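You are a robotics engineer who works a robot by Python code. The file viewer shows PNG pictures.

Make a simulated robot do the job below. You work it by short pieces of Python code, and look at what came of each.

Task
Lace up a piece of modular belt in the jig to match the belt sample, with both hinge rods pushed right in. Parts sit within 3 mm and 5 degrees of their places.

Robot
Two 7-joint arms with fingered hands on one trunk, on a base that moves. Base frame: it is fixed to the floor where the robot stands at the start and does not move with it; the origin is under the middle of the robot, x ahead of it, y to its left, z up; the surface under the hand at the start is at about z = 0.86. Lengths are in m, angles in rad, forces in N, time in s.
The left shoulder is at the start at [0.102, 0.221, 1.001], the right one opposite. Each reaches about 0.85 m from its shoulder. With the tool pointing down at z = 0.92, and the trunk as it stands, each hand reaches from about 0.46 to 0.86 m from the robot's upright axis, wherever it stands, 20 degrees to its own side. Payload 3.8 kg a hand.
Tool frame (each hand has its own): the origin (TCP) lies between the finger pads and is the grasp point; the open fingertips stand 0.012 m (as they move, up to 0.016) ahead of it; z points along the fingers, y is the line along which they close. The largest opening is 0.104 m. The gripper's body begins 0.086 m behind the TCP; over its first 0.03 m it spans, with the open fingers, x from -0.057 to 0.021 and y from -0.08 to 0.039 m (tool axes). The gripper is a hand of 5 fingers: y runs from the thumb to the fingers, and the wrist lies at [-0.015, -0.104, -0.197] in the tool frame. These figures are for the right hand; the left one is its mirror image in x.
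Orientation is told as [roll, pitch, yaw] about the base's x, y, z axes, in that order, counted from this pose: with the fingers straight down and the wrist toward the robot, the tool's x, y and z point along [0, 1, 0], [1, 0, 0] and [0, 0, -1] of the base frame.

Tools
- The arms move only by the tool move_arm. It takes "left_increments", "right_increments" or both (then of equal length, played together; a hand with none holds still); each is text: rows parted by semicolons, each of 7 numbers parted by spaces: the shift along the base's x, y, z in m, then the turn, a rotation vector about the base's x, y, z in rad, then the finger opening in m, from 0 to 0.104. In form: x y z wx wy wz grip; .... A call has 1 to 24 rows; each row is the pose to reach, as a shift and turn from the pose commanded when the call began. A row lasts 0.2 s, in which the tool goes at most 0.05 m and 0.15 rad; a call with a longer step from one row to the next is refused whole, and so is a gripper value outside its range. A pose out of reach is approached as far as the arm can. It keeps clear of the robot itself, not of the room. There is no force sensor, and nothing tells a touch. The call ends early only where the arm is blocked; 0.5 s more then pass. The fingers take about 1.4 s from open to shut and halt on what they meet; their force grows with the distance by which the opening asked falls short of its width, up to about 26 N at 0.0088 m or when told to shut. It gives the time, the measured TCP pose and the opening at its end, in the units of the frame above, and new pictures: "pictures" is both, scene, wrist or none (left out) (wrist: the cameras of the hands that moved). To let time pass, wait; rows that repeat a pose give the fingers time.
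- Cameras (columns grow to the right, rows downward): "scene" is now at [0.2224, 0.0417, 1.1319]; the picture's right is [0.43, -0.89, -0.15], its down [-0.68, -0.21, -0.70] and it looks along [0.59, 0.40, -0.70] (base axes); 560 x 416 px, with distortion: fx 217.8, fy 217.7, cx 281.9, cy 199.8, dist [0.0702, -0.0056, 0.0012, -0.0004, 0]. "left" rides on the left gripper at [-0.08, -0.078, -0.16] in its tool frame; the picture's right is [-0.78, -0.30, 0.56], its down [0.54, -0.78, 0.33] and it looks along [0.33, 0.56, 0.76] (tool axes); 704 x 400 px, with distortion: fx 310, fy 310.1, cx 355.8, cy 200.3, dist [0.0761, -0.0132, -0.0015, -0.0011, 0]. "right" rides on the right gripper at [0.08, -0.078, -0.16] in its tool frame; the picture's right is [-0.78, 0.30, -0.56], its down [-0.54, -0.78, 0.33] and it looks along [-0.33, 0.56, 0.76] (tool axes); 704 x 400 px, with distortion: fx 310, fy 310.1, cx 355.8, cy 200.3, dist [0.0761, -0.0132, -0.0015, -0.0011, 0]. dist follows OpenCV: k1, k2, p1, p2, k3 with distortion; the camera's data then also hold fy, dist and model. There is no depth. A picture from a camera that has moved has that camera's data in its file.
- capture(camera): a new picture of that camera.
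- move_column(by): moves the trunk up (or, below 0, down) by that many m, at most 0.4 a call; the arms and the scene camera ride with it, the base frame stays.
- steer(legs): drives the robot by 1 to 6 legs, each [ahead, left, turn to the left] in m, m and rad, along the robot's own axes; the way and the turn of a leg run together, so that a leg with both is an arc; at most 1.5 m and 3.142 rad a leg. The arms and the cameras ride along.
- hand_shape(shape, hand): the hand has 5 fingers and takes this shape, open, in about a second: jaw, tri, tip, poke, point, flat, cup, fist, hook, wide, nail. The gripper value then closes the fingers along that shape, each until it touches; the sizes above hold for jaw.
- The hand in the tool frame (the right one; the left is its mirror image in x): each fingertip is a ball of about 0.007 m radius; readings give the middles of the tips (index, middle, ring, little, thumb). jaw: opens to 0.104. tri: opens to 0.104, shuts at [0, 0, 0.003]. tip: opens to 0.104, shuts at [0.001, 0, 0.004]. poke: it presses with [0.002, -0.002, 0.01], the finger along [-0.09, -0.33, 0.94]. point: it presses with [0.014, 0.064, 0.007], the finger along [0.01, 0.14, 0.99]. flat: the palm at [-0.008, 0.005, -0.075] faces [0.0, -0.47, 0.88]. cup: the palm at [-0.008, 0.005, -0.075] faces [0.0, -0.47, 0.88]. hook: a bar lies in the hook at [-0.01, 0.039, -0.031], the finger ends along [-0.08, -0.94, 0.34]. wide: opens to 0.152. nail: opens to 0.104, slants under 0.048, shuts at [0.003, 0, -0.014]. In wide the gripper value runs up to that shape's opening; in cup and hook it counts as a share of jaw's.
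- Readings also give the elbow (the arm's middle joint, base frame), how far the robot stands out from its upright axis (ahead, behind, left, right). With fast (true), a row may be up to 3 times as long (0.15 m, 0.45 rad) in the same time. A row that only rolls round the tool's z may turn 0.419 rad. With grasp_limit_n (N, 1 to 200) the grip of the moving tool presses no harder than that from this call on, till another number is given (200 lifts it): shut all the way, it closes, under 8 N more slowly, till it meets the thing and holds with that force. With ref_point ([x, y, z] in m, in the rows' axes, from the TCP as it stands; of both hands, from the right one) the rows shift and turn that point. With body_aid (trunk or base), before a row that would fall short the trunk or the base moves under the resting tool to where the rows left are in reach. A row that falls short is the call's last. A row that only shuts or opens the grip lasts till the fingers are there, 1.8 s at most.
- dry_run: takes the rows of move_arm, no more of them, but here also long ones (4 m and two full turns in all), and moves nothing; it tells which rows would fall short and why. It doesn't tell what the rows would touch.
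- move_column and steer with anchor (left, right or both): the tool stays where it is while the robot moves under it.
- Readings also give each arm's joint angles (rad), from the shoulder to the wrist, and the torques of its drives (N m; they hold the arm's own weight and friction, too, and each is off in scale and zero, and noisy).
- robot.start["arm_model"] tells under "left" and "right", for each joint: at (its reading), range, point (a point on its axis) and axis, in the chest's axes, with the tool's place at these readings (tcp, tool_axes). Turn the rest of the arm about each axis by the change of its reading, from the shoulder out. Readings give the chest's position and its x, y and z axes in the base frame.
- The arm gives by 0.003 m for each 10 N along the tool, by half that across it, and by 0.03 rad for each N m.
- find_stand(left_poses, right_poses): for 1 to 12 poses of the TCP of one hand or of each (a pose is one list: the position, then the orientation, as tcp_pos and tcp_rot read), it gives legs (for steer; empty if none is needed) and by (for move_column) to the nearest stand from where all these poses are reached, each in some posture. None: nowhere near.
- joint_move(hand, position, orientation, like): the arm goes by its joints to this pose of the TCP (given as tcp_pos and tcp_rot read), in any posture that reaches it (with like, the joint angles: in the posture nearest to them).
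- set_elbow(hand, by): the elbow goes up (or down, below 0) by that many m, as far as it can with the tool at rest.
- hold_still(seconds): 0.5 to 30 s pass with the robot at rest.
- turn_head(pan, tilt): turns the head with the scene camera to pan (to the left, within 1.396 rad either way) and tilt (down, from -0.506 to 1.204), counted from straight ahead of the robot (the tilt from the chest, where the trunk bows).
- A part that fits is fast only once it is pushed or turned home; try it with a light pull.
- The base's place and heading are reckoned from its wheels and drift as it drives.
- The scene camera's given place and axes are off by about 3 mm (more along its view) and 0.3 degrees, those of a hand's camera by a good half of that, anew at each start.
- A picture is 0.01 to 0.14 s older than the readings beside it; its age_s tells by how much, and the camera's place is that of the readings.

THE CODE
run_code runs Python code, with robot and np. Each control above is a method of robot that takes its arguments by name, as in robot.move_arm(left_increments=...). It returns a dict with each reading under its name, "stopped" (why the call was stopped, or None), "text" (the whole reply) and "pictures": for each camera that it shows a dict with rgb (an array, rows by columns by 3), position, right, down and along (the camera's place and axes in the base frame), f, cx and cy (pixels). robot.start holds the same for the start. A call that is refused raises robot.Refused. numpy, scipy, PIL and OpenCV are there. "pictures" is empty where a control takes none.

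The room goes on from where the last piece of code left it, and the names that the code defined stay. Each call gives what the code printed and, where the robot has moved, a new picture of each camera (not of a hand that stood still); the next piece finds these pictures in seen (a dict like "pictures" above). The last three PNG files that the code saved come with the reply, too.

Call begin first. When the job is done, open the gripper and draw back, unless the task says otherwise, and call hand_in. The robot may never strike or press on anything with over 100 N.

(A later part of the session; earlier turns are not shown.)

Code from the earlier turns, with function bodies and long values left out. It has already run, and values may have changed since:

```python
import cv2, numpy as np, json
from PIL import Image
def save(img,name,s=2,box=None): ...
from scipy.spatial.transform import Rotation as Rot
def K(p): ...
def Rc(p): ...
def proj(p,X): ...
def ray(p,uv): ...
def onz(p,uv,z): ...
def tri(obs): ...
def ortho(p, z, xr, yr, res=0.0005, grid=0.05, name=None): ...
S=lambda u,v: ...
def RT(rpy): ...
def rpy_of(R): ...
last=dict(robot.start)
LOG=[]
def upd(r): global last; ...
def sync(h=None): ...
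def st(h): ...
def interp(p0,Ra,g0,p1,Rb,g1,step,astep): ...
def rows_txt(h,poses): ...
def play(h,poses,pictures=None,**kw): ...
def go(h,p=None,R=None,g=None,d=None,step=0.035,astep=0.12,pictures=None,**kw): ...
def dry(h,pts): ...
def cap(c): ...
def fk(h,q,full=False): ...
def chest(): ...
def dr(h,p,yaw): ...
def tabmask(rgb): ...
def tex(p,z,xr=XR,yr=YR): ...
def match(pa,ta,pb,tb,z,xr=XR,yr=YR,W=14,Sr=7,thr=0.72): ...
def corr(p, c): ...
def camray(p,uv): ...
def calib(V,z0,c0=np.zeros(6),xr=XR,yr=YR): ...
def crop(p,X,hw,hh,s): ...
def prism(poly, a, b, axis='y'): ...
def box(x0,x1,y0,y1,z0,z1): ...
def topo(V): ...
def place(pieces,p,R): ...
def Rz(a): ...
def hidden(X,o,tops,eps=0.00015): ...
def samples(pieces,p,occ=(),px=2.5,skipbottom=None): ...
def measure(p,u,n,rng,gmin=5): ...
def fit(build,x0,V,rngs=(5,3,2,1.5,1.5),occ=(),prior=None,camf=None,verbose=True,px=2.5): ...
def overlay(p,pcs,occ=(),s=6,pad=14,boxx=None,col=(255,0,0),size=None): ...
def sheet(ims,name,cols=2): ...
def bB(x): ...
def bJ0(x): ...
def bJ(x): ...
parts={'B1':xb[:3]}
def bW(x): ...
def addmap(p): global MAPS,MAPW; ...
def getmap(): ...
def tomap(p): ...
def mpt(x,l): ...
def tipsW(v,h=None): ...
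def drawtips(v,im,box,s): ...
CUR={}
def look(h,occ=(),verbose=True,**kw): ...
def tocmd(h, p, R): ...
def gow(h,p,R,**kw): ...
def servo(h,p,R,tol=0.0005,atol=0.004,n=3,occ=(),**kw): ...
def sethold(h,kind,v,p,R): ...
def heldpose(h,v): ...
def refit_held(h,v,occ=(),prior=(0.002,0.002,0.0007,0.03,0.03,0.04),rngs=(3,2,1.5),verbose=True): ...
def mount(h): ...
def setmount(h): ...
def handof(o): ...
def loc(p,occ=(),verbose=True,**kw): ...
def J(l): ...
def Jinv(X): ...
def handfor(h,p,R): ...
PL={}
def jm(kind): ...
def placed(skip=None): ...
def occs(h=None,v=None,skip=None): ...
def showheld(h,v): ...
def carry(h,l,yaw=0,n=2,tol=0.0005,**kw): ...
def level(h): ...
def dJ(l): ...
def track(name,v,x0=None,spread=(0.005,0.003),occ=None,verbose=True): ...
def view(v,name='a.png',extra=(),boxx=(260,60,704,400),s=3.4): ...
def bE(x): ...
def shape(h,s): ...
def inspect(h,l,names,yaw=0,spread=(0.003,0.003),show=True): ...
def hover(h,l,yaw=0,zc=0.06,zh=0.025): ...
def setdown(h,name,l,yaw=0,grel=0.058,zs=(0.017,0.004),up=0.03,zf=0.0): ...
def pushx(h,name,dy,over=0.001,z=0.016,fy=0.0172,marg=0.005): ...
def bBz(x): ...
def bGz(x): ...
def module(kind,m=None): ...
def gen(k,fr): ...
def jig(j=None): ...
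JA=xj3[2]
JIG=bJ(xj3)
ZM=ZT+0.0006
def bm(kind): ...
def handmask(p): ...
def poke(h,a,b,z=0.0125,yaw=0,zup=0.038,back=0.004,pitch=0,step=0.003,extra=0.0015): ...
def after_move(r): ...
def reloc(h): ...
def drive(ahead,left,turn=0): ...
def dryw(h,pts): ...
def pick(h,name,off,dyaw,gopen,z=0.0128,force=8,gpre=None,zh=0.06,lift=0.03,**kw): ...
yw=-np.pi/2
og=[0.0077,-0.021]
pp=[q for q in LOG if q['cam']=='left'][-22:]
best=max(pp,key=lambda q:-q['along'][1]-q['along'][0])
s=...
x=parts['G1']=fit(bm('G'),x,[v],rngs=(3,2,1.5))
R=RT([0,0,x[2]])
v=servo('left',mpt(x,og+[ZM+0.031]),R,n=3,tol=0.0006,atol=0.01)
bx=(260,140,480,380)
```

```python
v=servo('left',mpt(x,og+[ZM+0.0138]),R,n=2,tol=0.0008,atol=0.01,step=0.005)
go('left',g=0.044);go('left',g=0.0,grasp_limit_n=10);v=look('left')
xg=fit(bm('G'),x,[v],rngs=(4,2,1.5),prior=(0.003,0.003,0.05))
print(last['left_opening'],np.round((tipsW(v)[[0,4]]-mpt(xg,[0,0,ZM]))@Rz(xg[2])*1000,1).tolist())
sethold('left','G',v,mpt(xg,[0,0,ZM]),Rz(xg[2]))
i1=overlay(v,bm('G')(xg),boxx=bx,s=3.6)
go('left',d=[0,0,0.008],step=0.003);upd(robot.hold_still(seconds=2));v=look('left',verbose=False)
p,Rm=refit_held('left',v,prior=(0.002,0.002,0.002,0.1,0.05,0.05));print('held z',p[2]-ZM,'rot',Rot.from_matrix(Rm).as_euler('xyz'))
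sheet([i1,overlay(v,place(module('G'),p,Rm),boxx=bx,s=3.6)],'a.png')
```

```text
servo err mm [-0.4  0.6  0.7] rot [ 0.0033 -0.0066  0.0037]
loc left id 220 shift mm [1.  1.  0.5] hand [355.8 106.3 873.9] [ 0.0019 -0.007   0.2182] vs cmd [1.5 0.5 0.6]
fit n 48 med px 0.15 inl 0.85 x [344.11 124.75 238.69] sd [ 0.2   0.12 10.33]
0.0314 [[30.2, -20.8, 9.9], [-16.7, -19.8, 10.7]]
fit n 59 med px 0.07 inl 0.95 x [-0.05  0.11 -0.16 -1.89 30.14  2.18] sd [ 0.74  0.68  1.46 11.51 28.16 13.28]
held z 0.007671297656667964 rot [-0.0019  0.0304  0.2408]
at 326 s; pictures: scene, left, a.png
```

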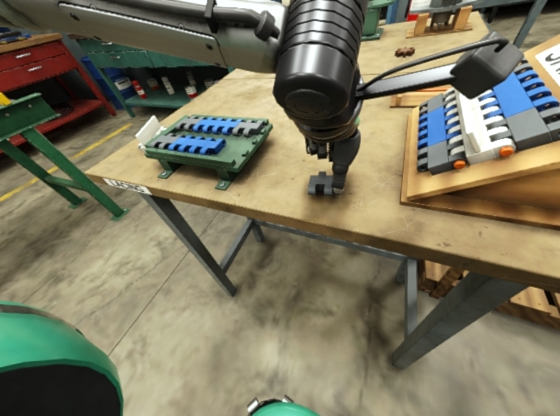

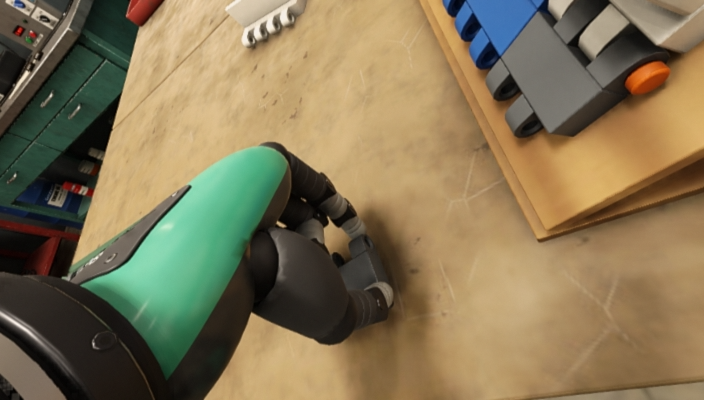

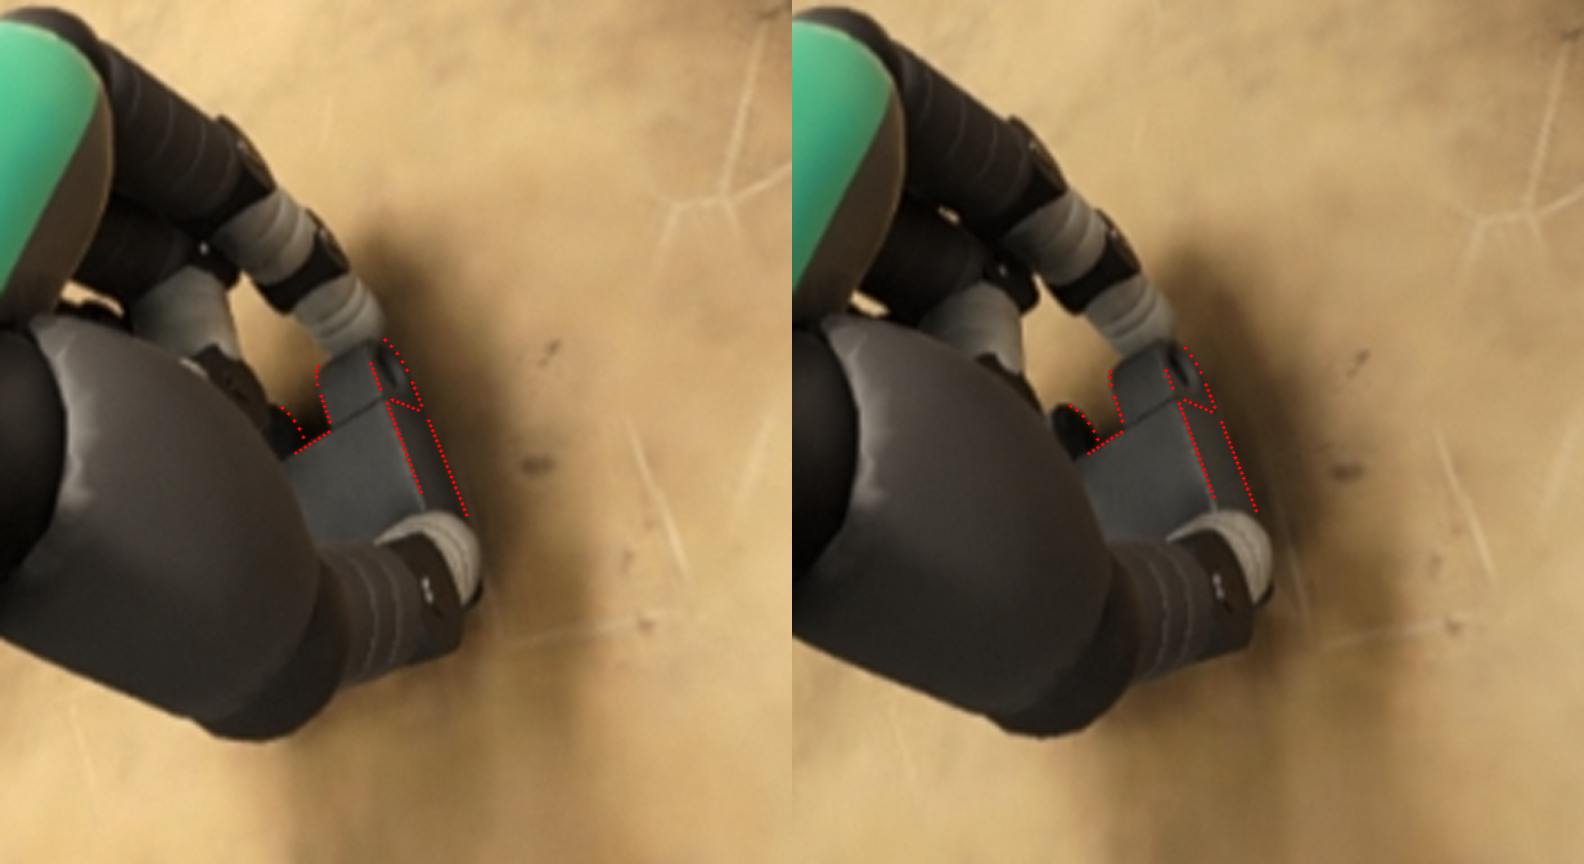

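```python
v=hover('left',[-0.032,-0.0753],zc=0.07,zh=0.019)
p,Rm=heldpose('left',v)
sc=loc(cap('scene'),placed(),sig=(0.004,0.006))
sheet([overlay(v,JIG+placed()+place(module('G'),p,Rm),boxx=bx,s=3.6),overlay(sc,place(module('G'),p,Rm),pad=25,size=(800,860))],'b.png')
```

```text
held at [-31.8 -76.2  18.9] rot [ 0.    -0.002 -0.   ]
fit n 59 med px 0.13 inl 0.92 x [  0.21   0.24  -0.01 -10.27  -4.38 -17.8 ] sd [ 0.4   0.32  0.66 11.66 21.22 10.07]
 held at [-31.6 -76.1  18.9] rot [-0.01  -0.007 -0.018]
loc scene id 224 shift mm [ 1.5  2.8 -4.5]
at 331 s; pictures: scene, left, a.png, b.png
```

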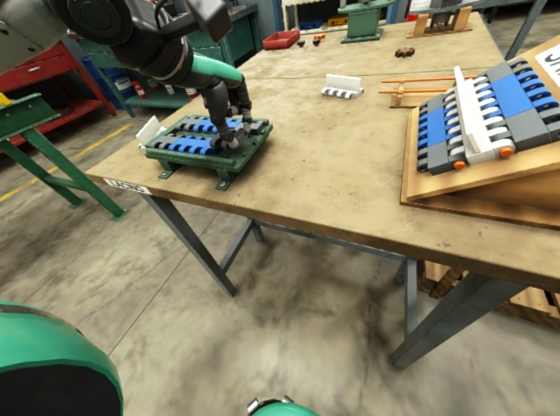

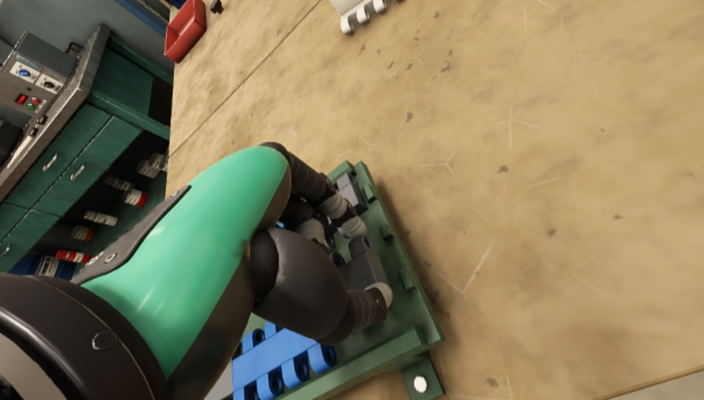

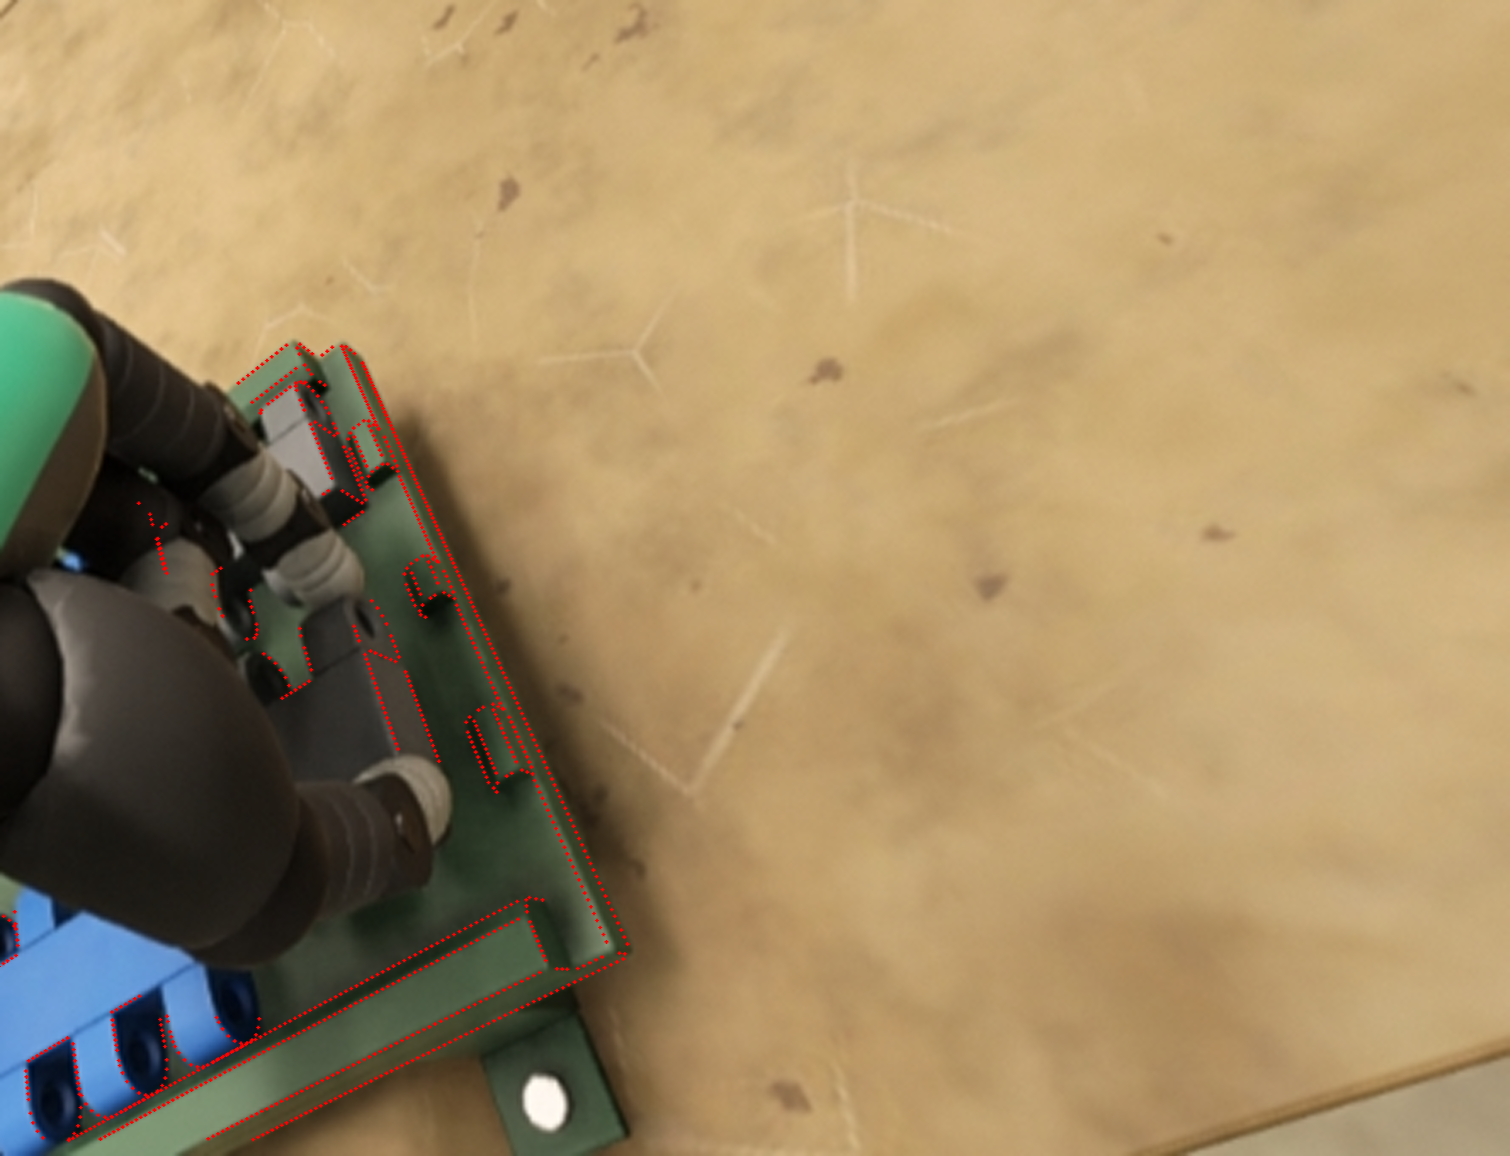

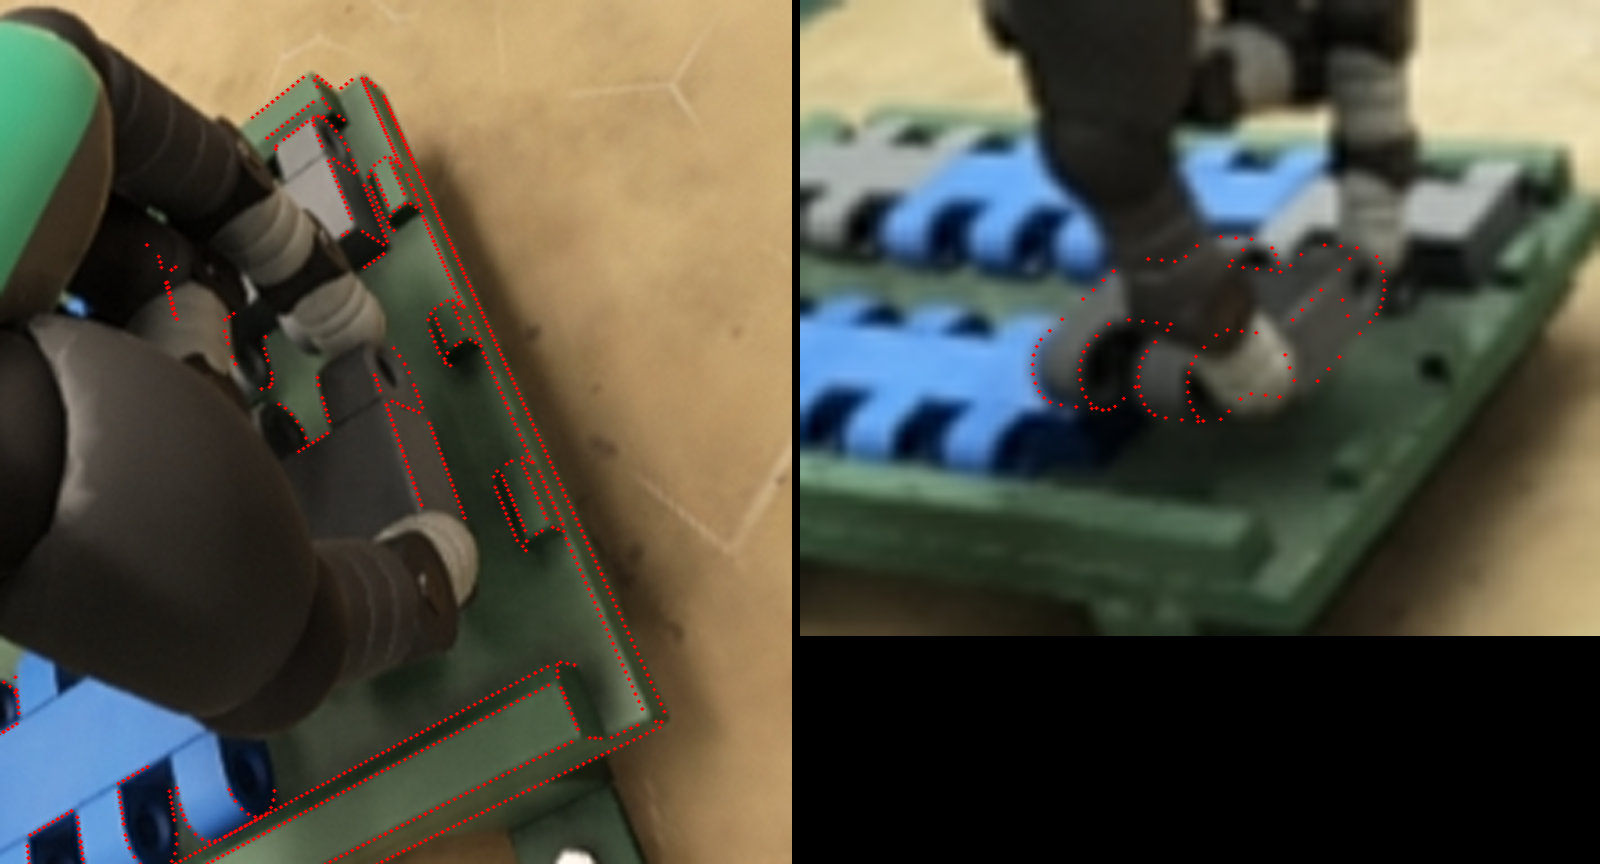

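```python
for z in(0.011,0.004):
    v=carry('left',[-0.032,-0.0758,z],n=1,step=0.003);refit_held('left',v,occ=JIG+placed(),prior=(0.001,0.001,0.0005,0.05,0.02,0.02));showheld('left',v)
q,e=showheld('left',v)
if abs(e[0])<0.06:
    v=setdown('left','G1',[-0.032,-0.0758],grel=0.0415,zs=(),zf=-0.0003)
```

```text
held at [-32.2 -75.3  11.5] rot [ 0.005 -0.001 -0.001]
fit n 62 med px 0.11 inl 0.89 x [ 0.1   0.07 -0.04  5.38  7.54  3.16] sd [ 0.32  0.25  0.47 10.51 19.71  9.72]
 held at [-32.2 -75.2  11.4] rot [0.01  0.007 0.003]
 held at [-33.1 -76.1   4.5] rot [0.003 0.005 0.003]
fit n 67 med px 0.14 inl 0.90 x [ 0.23  0.16 -0.11  7.8  25.41  6.97] sd [ 0.34  0.29  0.51 11.64 28.96  8.13]
 held at [-33.1 -75.9   4.4] rot [0.01 0.03 0.01]
 held at [-33.1 -75.9   4.4] rot [0.01 0.03 0.01]
 held at [-31.1 -75.5  -0.2] rot [-0.004 -0.009 -0.003]
 held at [-31.1 -75.5  -0.2] rot [-0.004 -0.009 -0.003]
G1 fit n 103 med px 0.22 inl 0.90 x [-31.85 -75.64 -18.73] sd [0.12 0.13 6.13]
at 336 s; pictures: scene, left, a.png
```

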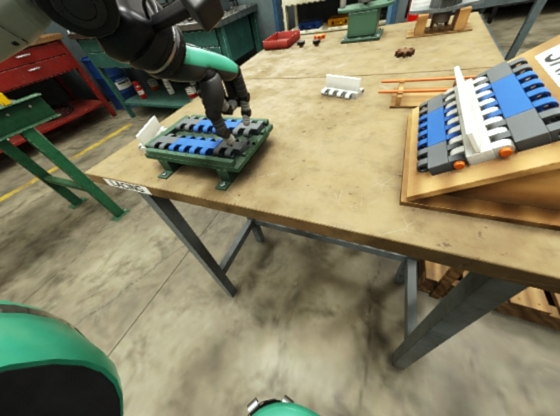

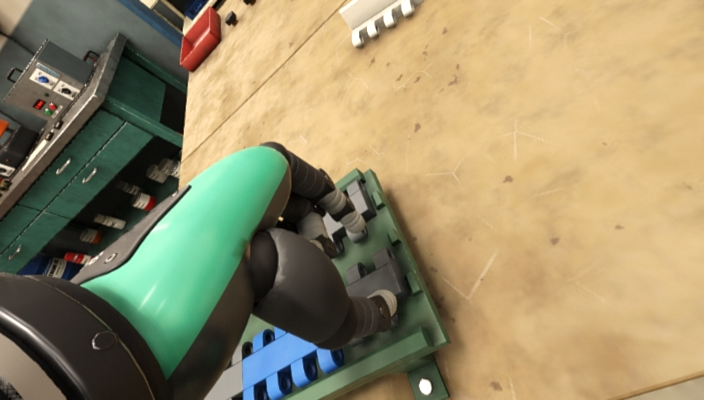

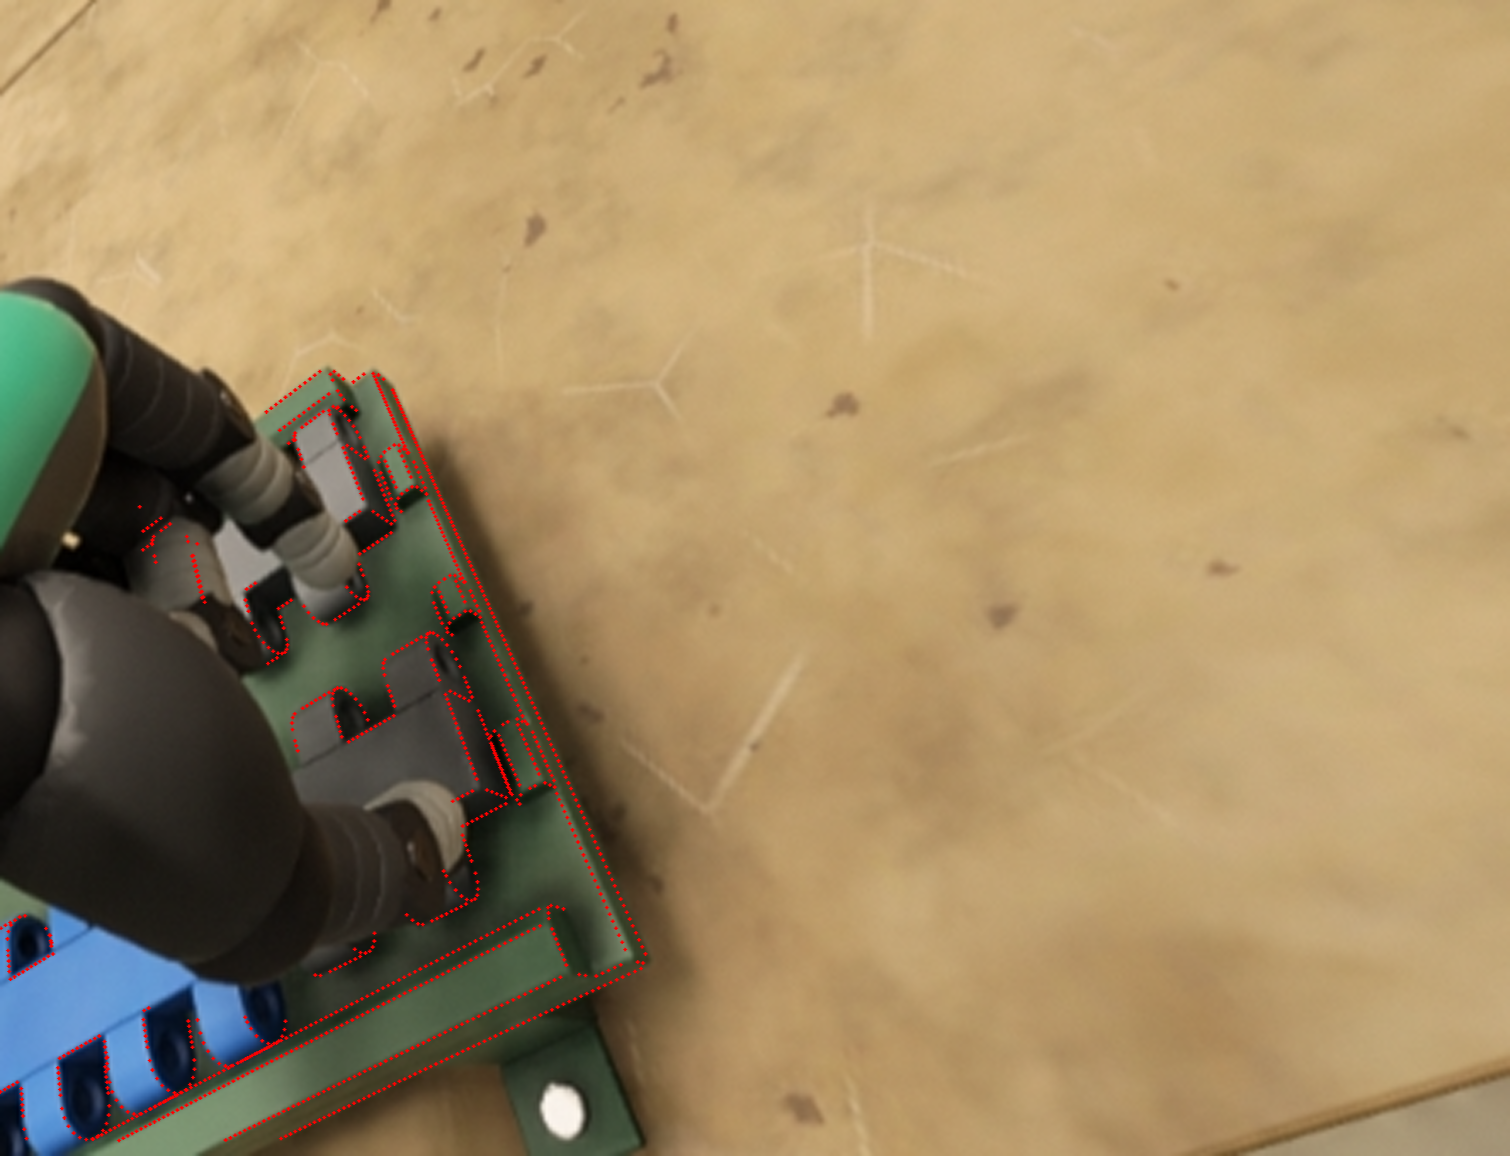

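```python
go('left',d=[0,0,0.012]);shape('left','poke');look('left',placed(),verbose=False)
print(dryw('left',[(J([0.004,-0.07,0.05]),[0,0,JA+yw]),(J([0.004,-0.07,0.012]),[0,0,JA+yw])]))
gow('left',J([0.004,-0.07,0.055]),[0,0,JA+yw]);look('left',placed(),verbose=False)
poke('left',[0.004,-0.0712],[-0.0067,-0.0692],yaw=yw,back=0.003)
PL['G1']=np.array([-0.0385,-0.0748,0])
def survey(names,poses,h='left',spread=(0,0)):
    Vs=[]
    for l,y_ in poses:
        gow(h,J(l),[0,0,JA+y_]);Vs.append(look(h,placed(),verbose=False))
    for n in names: track(n,Vs,spread=spread)
    sheet([overlay(v,JIG+placed(),size=(900,700)) for v in Vs],'a.png');return Vs
Vs=survey(list(PL),[([0.03,-0.03,0.075],-1.2),([0.04,0.04,0.075],-0.1),([0.05,0.10,0.08],-0.3)],spread=(0.002,0))
```

```text
every row is in reach
 servo err mm [-0.5  0.1 -0.1] rot [0.0038 0.0001 0.0003]
lag 0.8 tip nominal [ -6.3 -69.1   9. ] read [ -5.6 -69.5   9.6] aim [ -6.7 -69.2]
G2 fit n 298 med px 0.15 inl 0.88 x [38.4  76.86  1.43] sd [0.05 0.04 2.06]
B2 fit n 998 med px 0.19 inl 0.91 x [38.41  1.42  0.26] sd [0.02 0.02 0.73]
G4 fit n 603 med px 0.17 inl 0.91 x [ 38.51 -74.2    2.13] sd [0.03 0.03 1.21]
G3 fit n 292 med px 0.21 inl 0.77 x [-38.15  76.84   1.39] sd [0.04 0.04 1.85]
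B1 fit n 1194 med px 0.29 inl 0.80 x [-38.64   1.39   0.79] sd [0.02 0.02 0.62]
G1 fit n 469 med px 0.24 inl 0.83 x [-38.57 -75.91   2.47] sd [0.04 0.03 1.25]
at 351 s; pictures: scene, left, a.png
```

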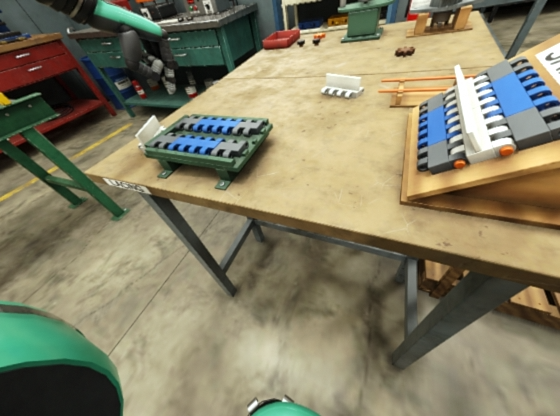

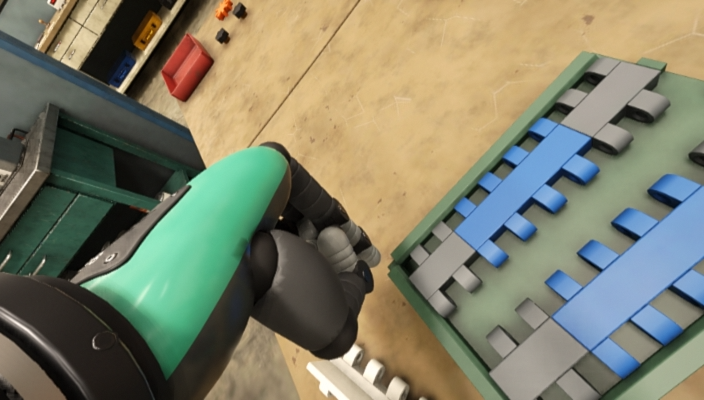

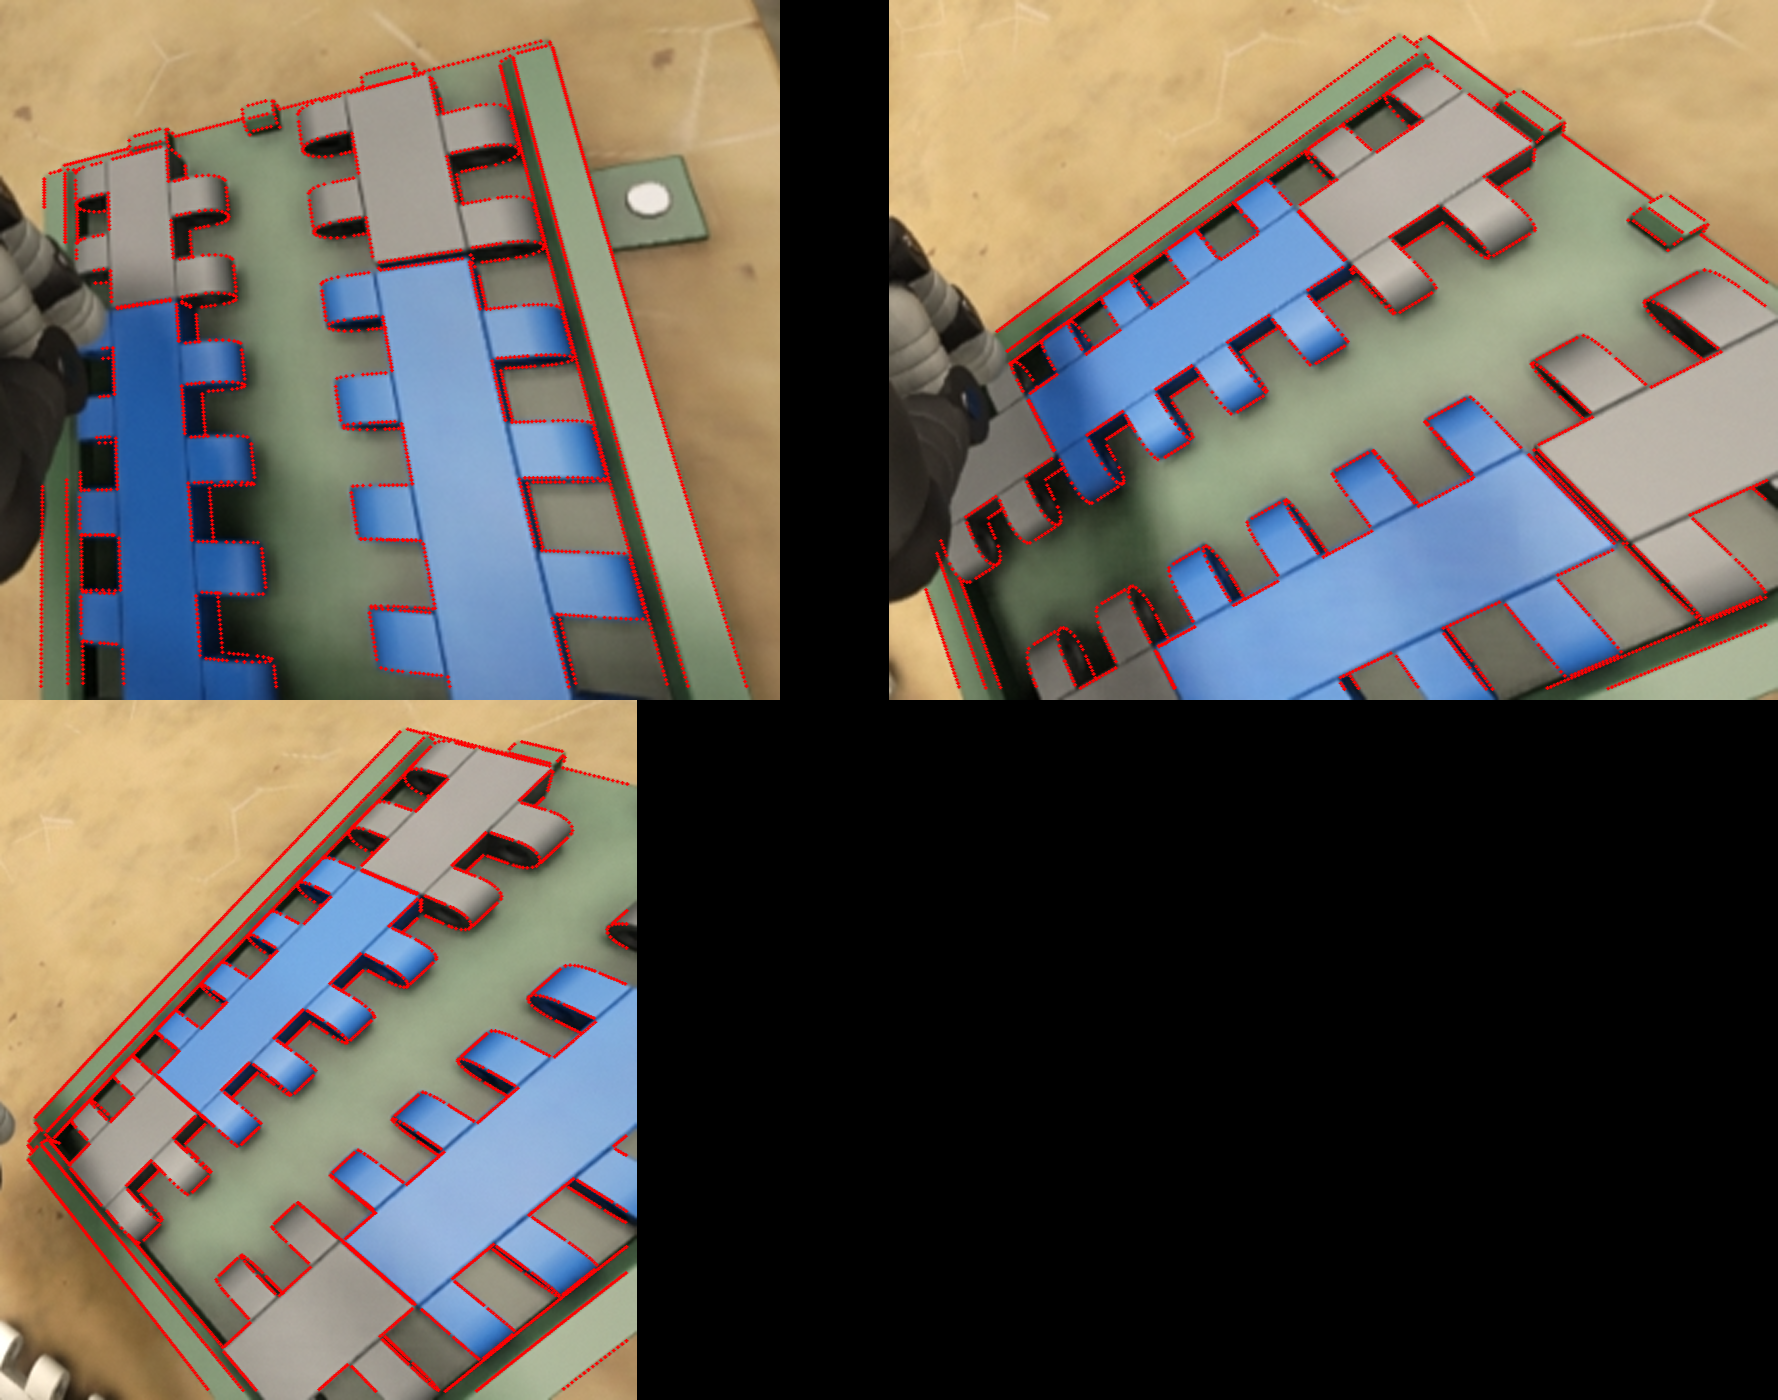

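```python
gow('left',J([-0.038,-0.09,0.06]),[0,0,JA+yw]);look('left',placed(),verbose=False)
poke('left',[-0.038,-0.112],[-0.038,-0.1053],yaw=yw,z=0.0178,extra=0.001)
PL['G1'][1]=-0.0742
Vs=survey(['G1','B1'],[([0.03,-0.03,0.075],-1.2),([0.02,-0.02,0.075],-0.1)],spread=(0,0.002))
x=parts['W1']
for dx,dy in((0,0),(0.08,0.05),(0.1,0.08)):
    s=np.array([-dx,-dy,0])
    print(dx,dy,dryw('left',[(mpt(x,[0,0,0.98])+s,[0,0,x[2]]),(mpt(x,[0,0,0.89])+s,[0,0,x[2]]),(mpt(x,[0,0,1.0])+s,[0,0,x[2]]),(J([0,-0.05,0.1])+s,[0,0,JA]),(J([0,-0.05,0.03])+s,[0,0,JA])]))
```

```text
servo err mm [0.8 0.6 0. ] rot [-0.0046  0.006   0.0003]
lag 0.2 tip nominal [ -37.7 -105.5   15.3] read [ -38.4 -105.1   15.6] aim [ -38.  -105.3]
G1 fit n 471 med px 0.36 inl 0.80 x [-38.54 -74.22   0.33] sd [0.05 0.04 2.  ]
B1 fit n 696 med px 0.26 inl 0.86 x [-38.54   1.44   1.19] sd [0.03 0.03 0.83]
0 0 left hand would fall short: row 1, 2, 3, 4 (row 1: joint 2 at its end (1 is at the shoulder); short by 0.106 m and 0.087 rad; another posture of the arm reaches the last pose; with body_aid the robot looks for a place from which the rows are in reach)
0.08 0.05 left hand would fall short: row 1, 2, 3, 4 (row 1: joint 2 at its end (1 is at the shoulder); short by 0.049 m and 0.035 rad; another posture of the arm reaches the last pose; with body_aid the robot looks for a place from which the rows are in reach)
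0.1 0.08 left hand would fall short: row 1, 2, 3, 4 (row 1: joint 2 at its end (1 is at the shoulder); short by 0.045 m and 0.035 rad; another posture of the arm reaches the last pose; with body_aid the robot looks for a place from which the rows are in reach)
at 361 s; pictures: scene, left, a.png
```

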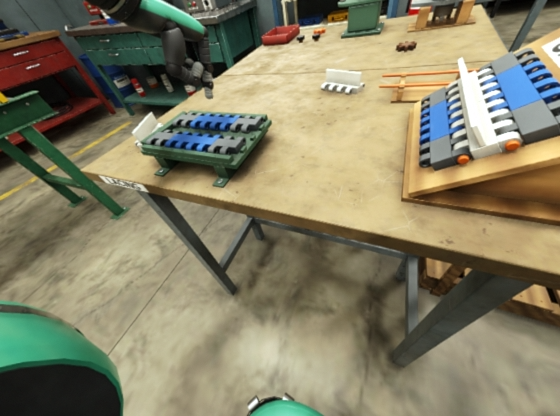

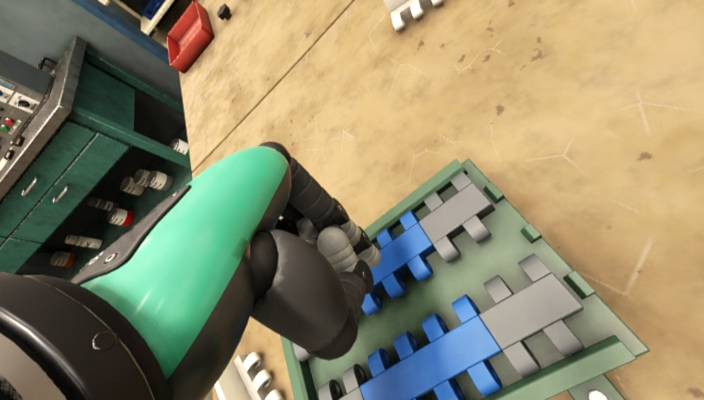

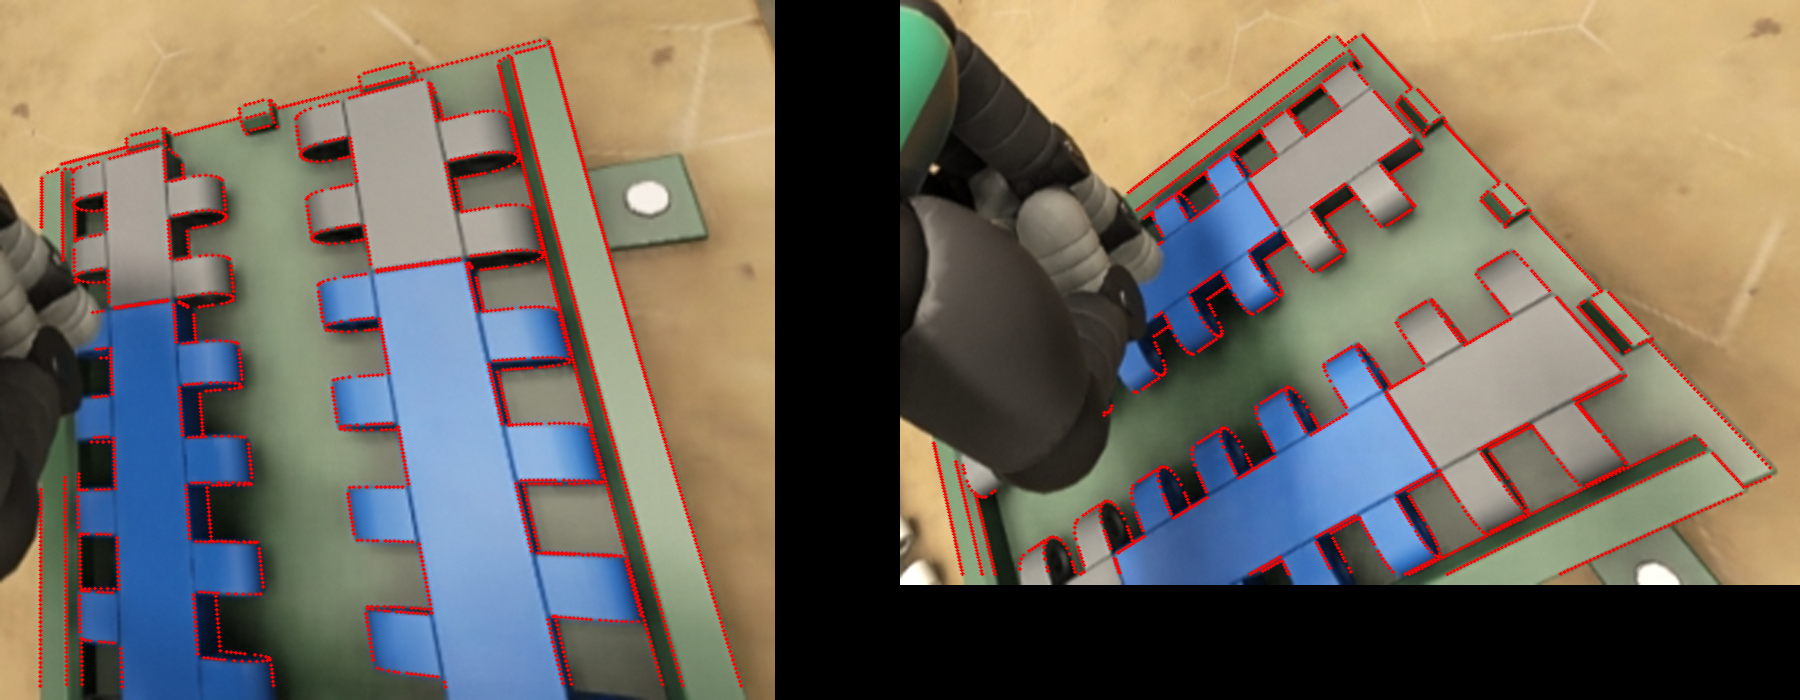

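```python
print(last['left_joint angles'],last['left_elbow'],last['chest position'],last['trunk travel left (down, up)'])
gow('left',[0.45,0.33,1.0],[0,0,0])
r=robot.set_elbow(hand='left',by=-0.08);upd(r);print(last['left_joint angles'],last['left_elbow']);look('left',placed())
for dx,dy in((0,0),(0.08,0.05),(0.12,0.02),(0.14,0.0)):
    s=np.array([-dx,-dy,0])
    print(dx,dy,dryw('left',[(mpt(x,[0,0,0.95])+s,[0,0,x[2]]),(mpt(x,[0,0,0.89])+s,[0,0,x[2]]),(mpt(x,[0,0,0.97])+s,[0,0,x[2]]),(J([0,-0.05,0.08])+s,[0,0,JA]),(J([0,-0.05,0.03])+s,[0,0,JA])]))
```

```text
[-0.087, 1.752, 0.894, 1.873, 1.614, -1.349, 0.421] [0.0125, 0.4995, 1.0443] [-0.0719, -0.0032, 1.0005] [-0.092, 0.364]
[-1.126, 1.962, 2.047, 1.723, 1.372, -1.567, 0.499] [0.0949, 0.4748, 1.0205]
loc left id 246 shift mm [ 1.9 -0.1 -0.1] hand [ 447.3  329.8 1000.3] [-0.0041 -0.0021 -0.0006] vs cmd [-0.1 -0.1  0.7]
0 0 left hand would fall short: row 1, 2, 3, 4 (row 1: joint 2 at its end (1 is at the shoulder); short by 0.104 m and 0.105 rad; another posture of the arm reaches the last pose; with body_aid the robot looks for a place from which the rows are in reach)
0.08 0.05 left hand would fall short: row 1, 2, 3, 4 (row 1: joint 2 at its end (1 is at the shoulder); short by 0.046 m and 0.052 rad; another posture of the arm reaches the last pose; with body_aid the robot looks for a place from which the rows are in reach)
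0.12 0.02 every row is in reach
0.14 0.0 every row is in reach
at 364 s; pictures: scene, left
```

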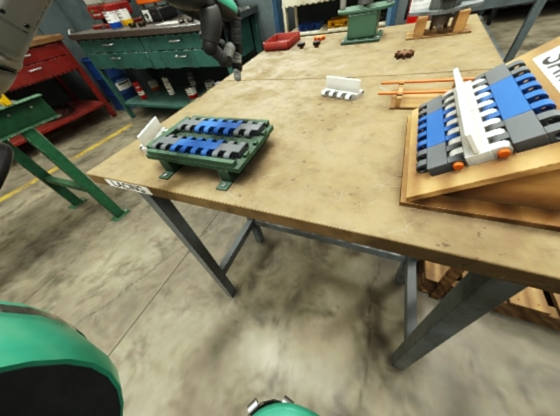

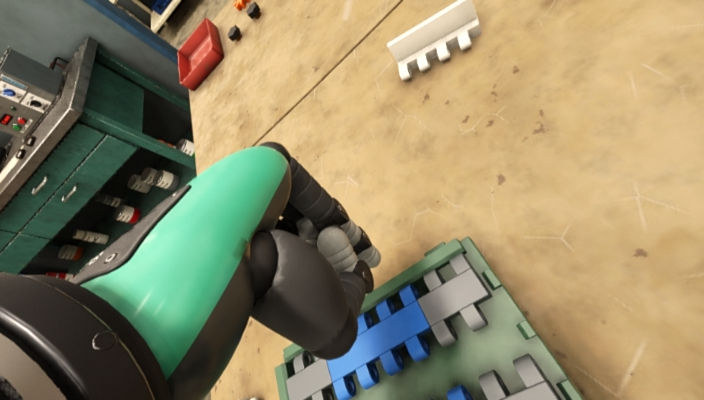

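```python
upd(robot.set_elbow(hand='left',by=0.04));print(last['left_joint angles'],last['left_elbow'])
shape('left','tri')
drive(0.125,0.015);v=reloc('left');addmap(v)
print(dryw('left',[(mpt(x,[0,0,0.95]),[0,0,x[2]]),(mpt(x,[0,0,0.89]),[0,0,x[2]]),(mpt(x,[0,0,0.97]),[0,0,x[2]]),(J([0,-0.05,0.08]),[0,0,JA]),(J([0,-0.05,0.03]),[0,0,JA])]))
x=parts['W1']=fit(bm('W'),x,[v],rngs=(3,2,1.5))
```

```text
[-0.731, 1.927, 1.567, 1.723, 1.497, -1.435, 0.518] [0.0746, 0.4823, 1.0565]
base [-0.0151, 0.0116, 0.004] chest [0.0536, 0.0121, 1.0066] travel [-0.094, 0.363]
 reloc shift [-2.5  0.3 -0.2] yaw -0.0024
 reloc shift [ 0.1  0.  -0. ] yaw -0.0002
 reloc shift [-0.1 -0.1 -0. ] yaw 0.0001
GOFF [-0.001  -0.0013  0.    ] -0.0031988892485798927
loc left id 249 shift mm [-0.  -0.1 -0. ] hand [575.2 344.3 999.9] [-0.0033 -0.0021 -0.0002] vs cmd [ 1.8  1.3 -0. ]
every row is in reach
fit n 264 med px 0.16 inl 0.93 x [ 712.23  200.2  -321.18] sd [0.06 0.07 2.15]
at 374 s; pictures: scene, right, left
```

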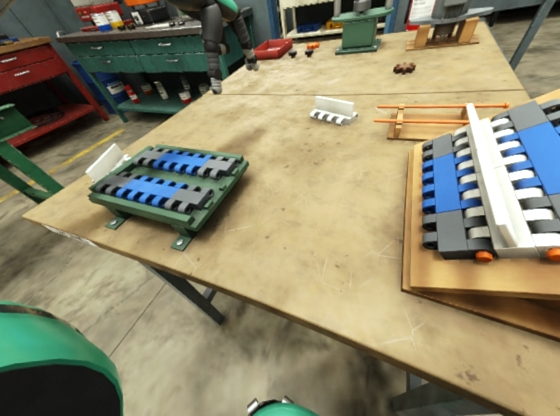

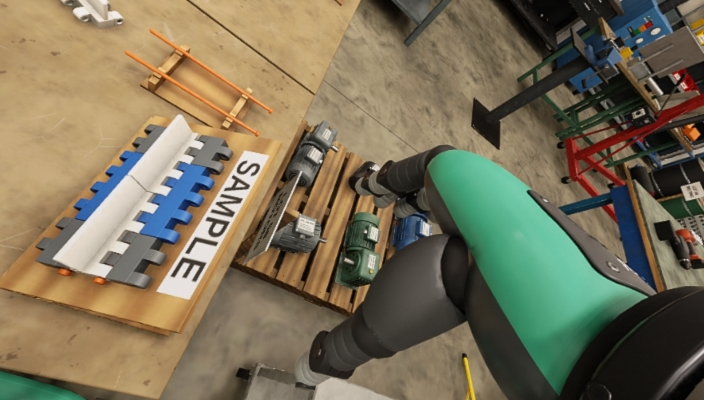

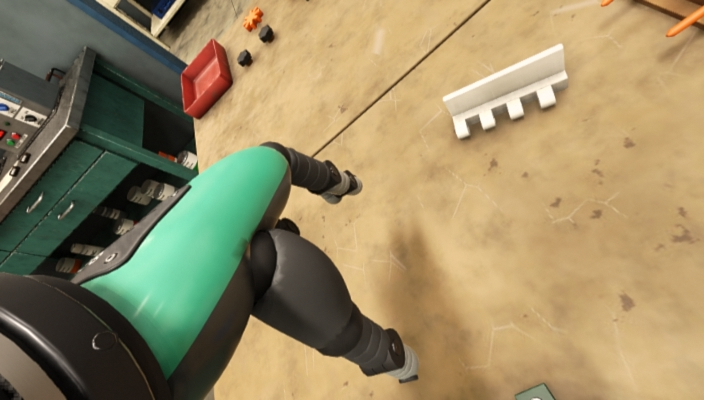

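```python
gow('left',mpt(x,[0,0,0.96]),[0,0,x[2]],g=0.035)
v=pick('left','W1',[0,0],0,0.035,z=0.0335,gpre=0.016,zh=0.05,force=10,lift=0.025)
```

```text
fit n 306 med px 0.21 inl 0.91 x [ 712.32  200.09 -319.79] sd [0.05 0.05 1.56]
 servo err mm [ 0.7  0.8 -1.2] rot [-0.0016  0.0003 -0.007 ]
 servo err mm [-0.6  0.1  0.9] rot [-0.0046 -0.0032  0.0024]
 servo err mm [ 0.1 -0.7  0.3] rot [0.0044 0.0037 0.0006]
fit n 217 med px 0.27 inl 0.81 x [ 712.62  200.15 -302.43] sd [0.07 0.06 2.03]
opening 0.0014 tips in module frame [[7.6, -8.5, 29.8], [7.6, 6.8, 29.9], [-8.1, -0.3, 30.9]]
fit n 280 med px 0.18 inl 0.88 x [ -0.78  -0.74   0.39 -18.13  35.08  13.27] sd [0.11 0.1  0.32 3.56 3.42 1.89]
held z 0.024576469988918825 rot [-0.0178  0.0351 -0.289 ]
at 386 s; pictures: scene, left, a.png
```

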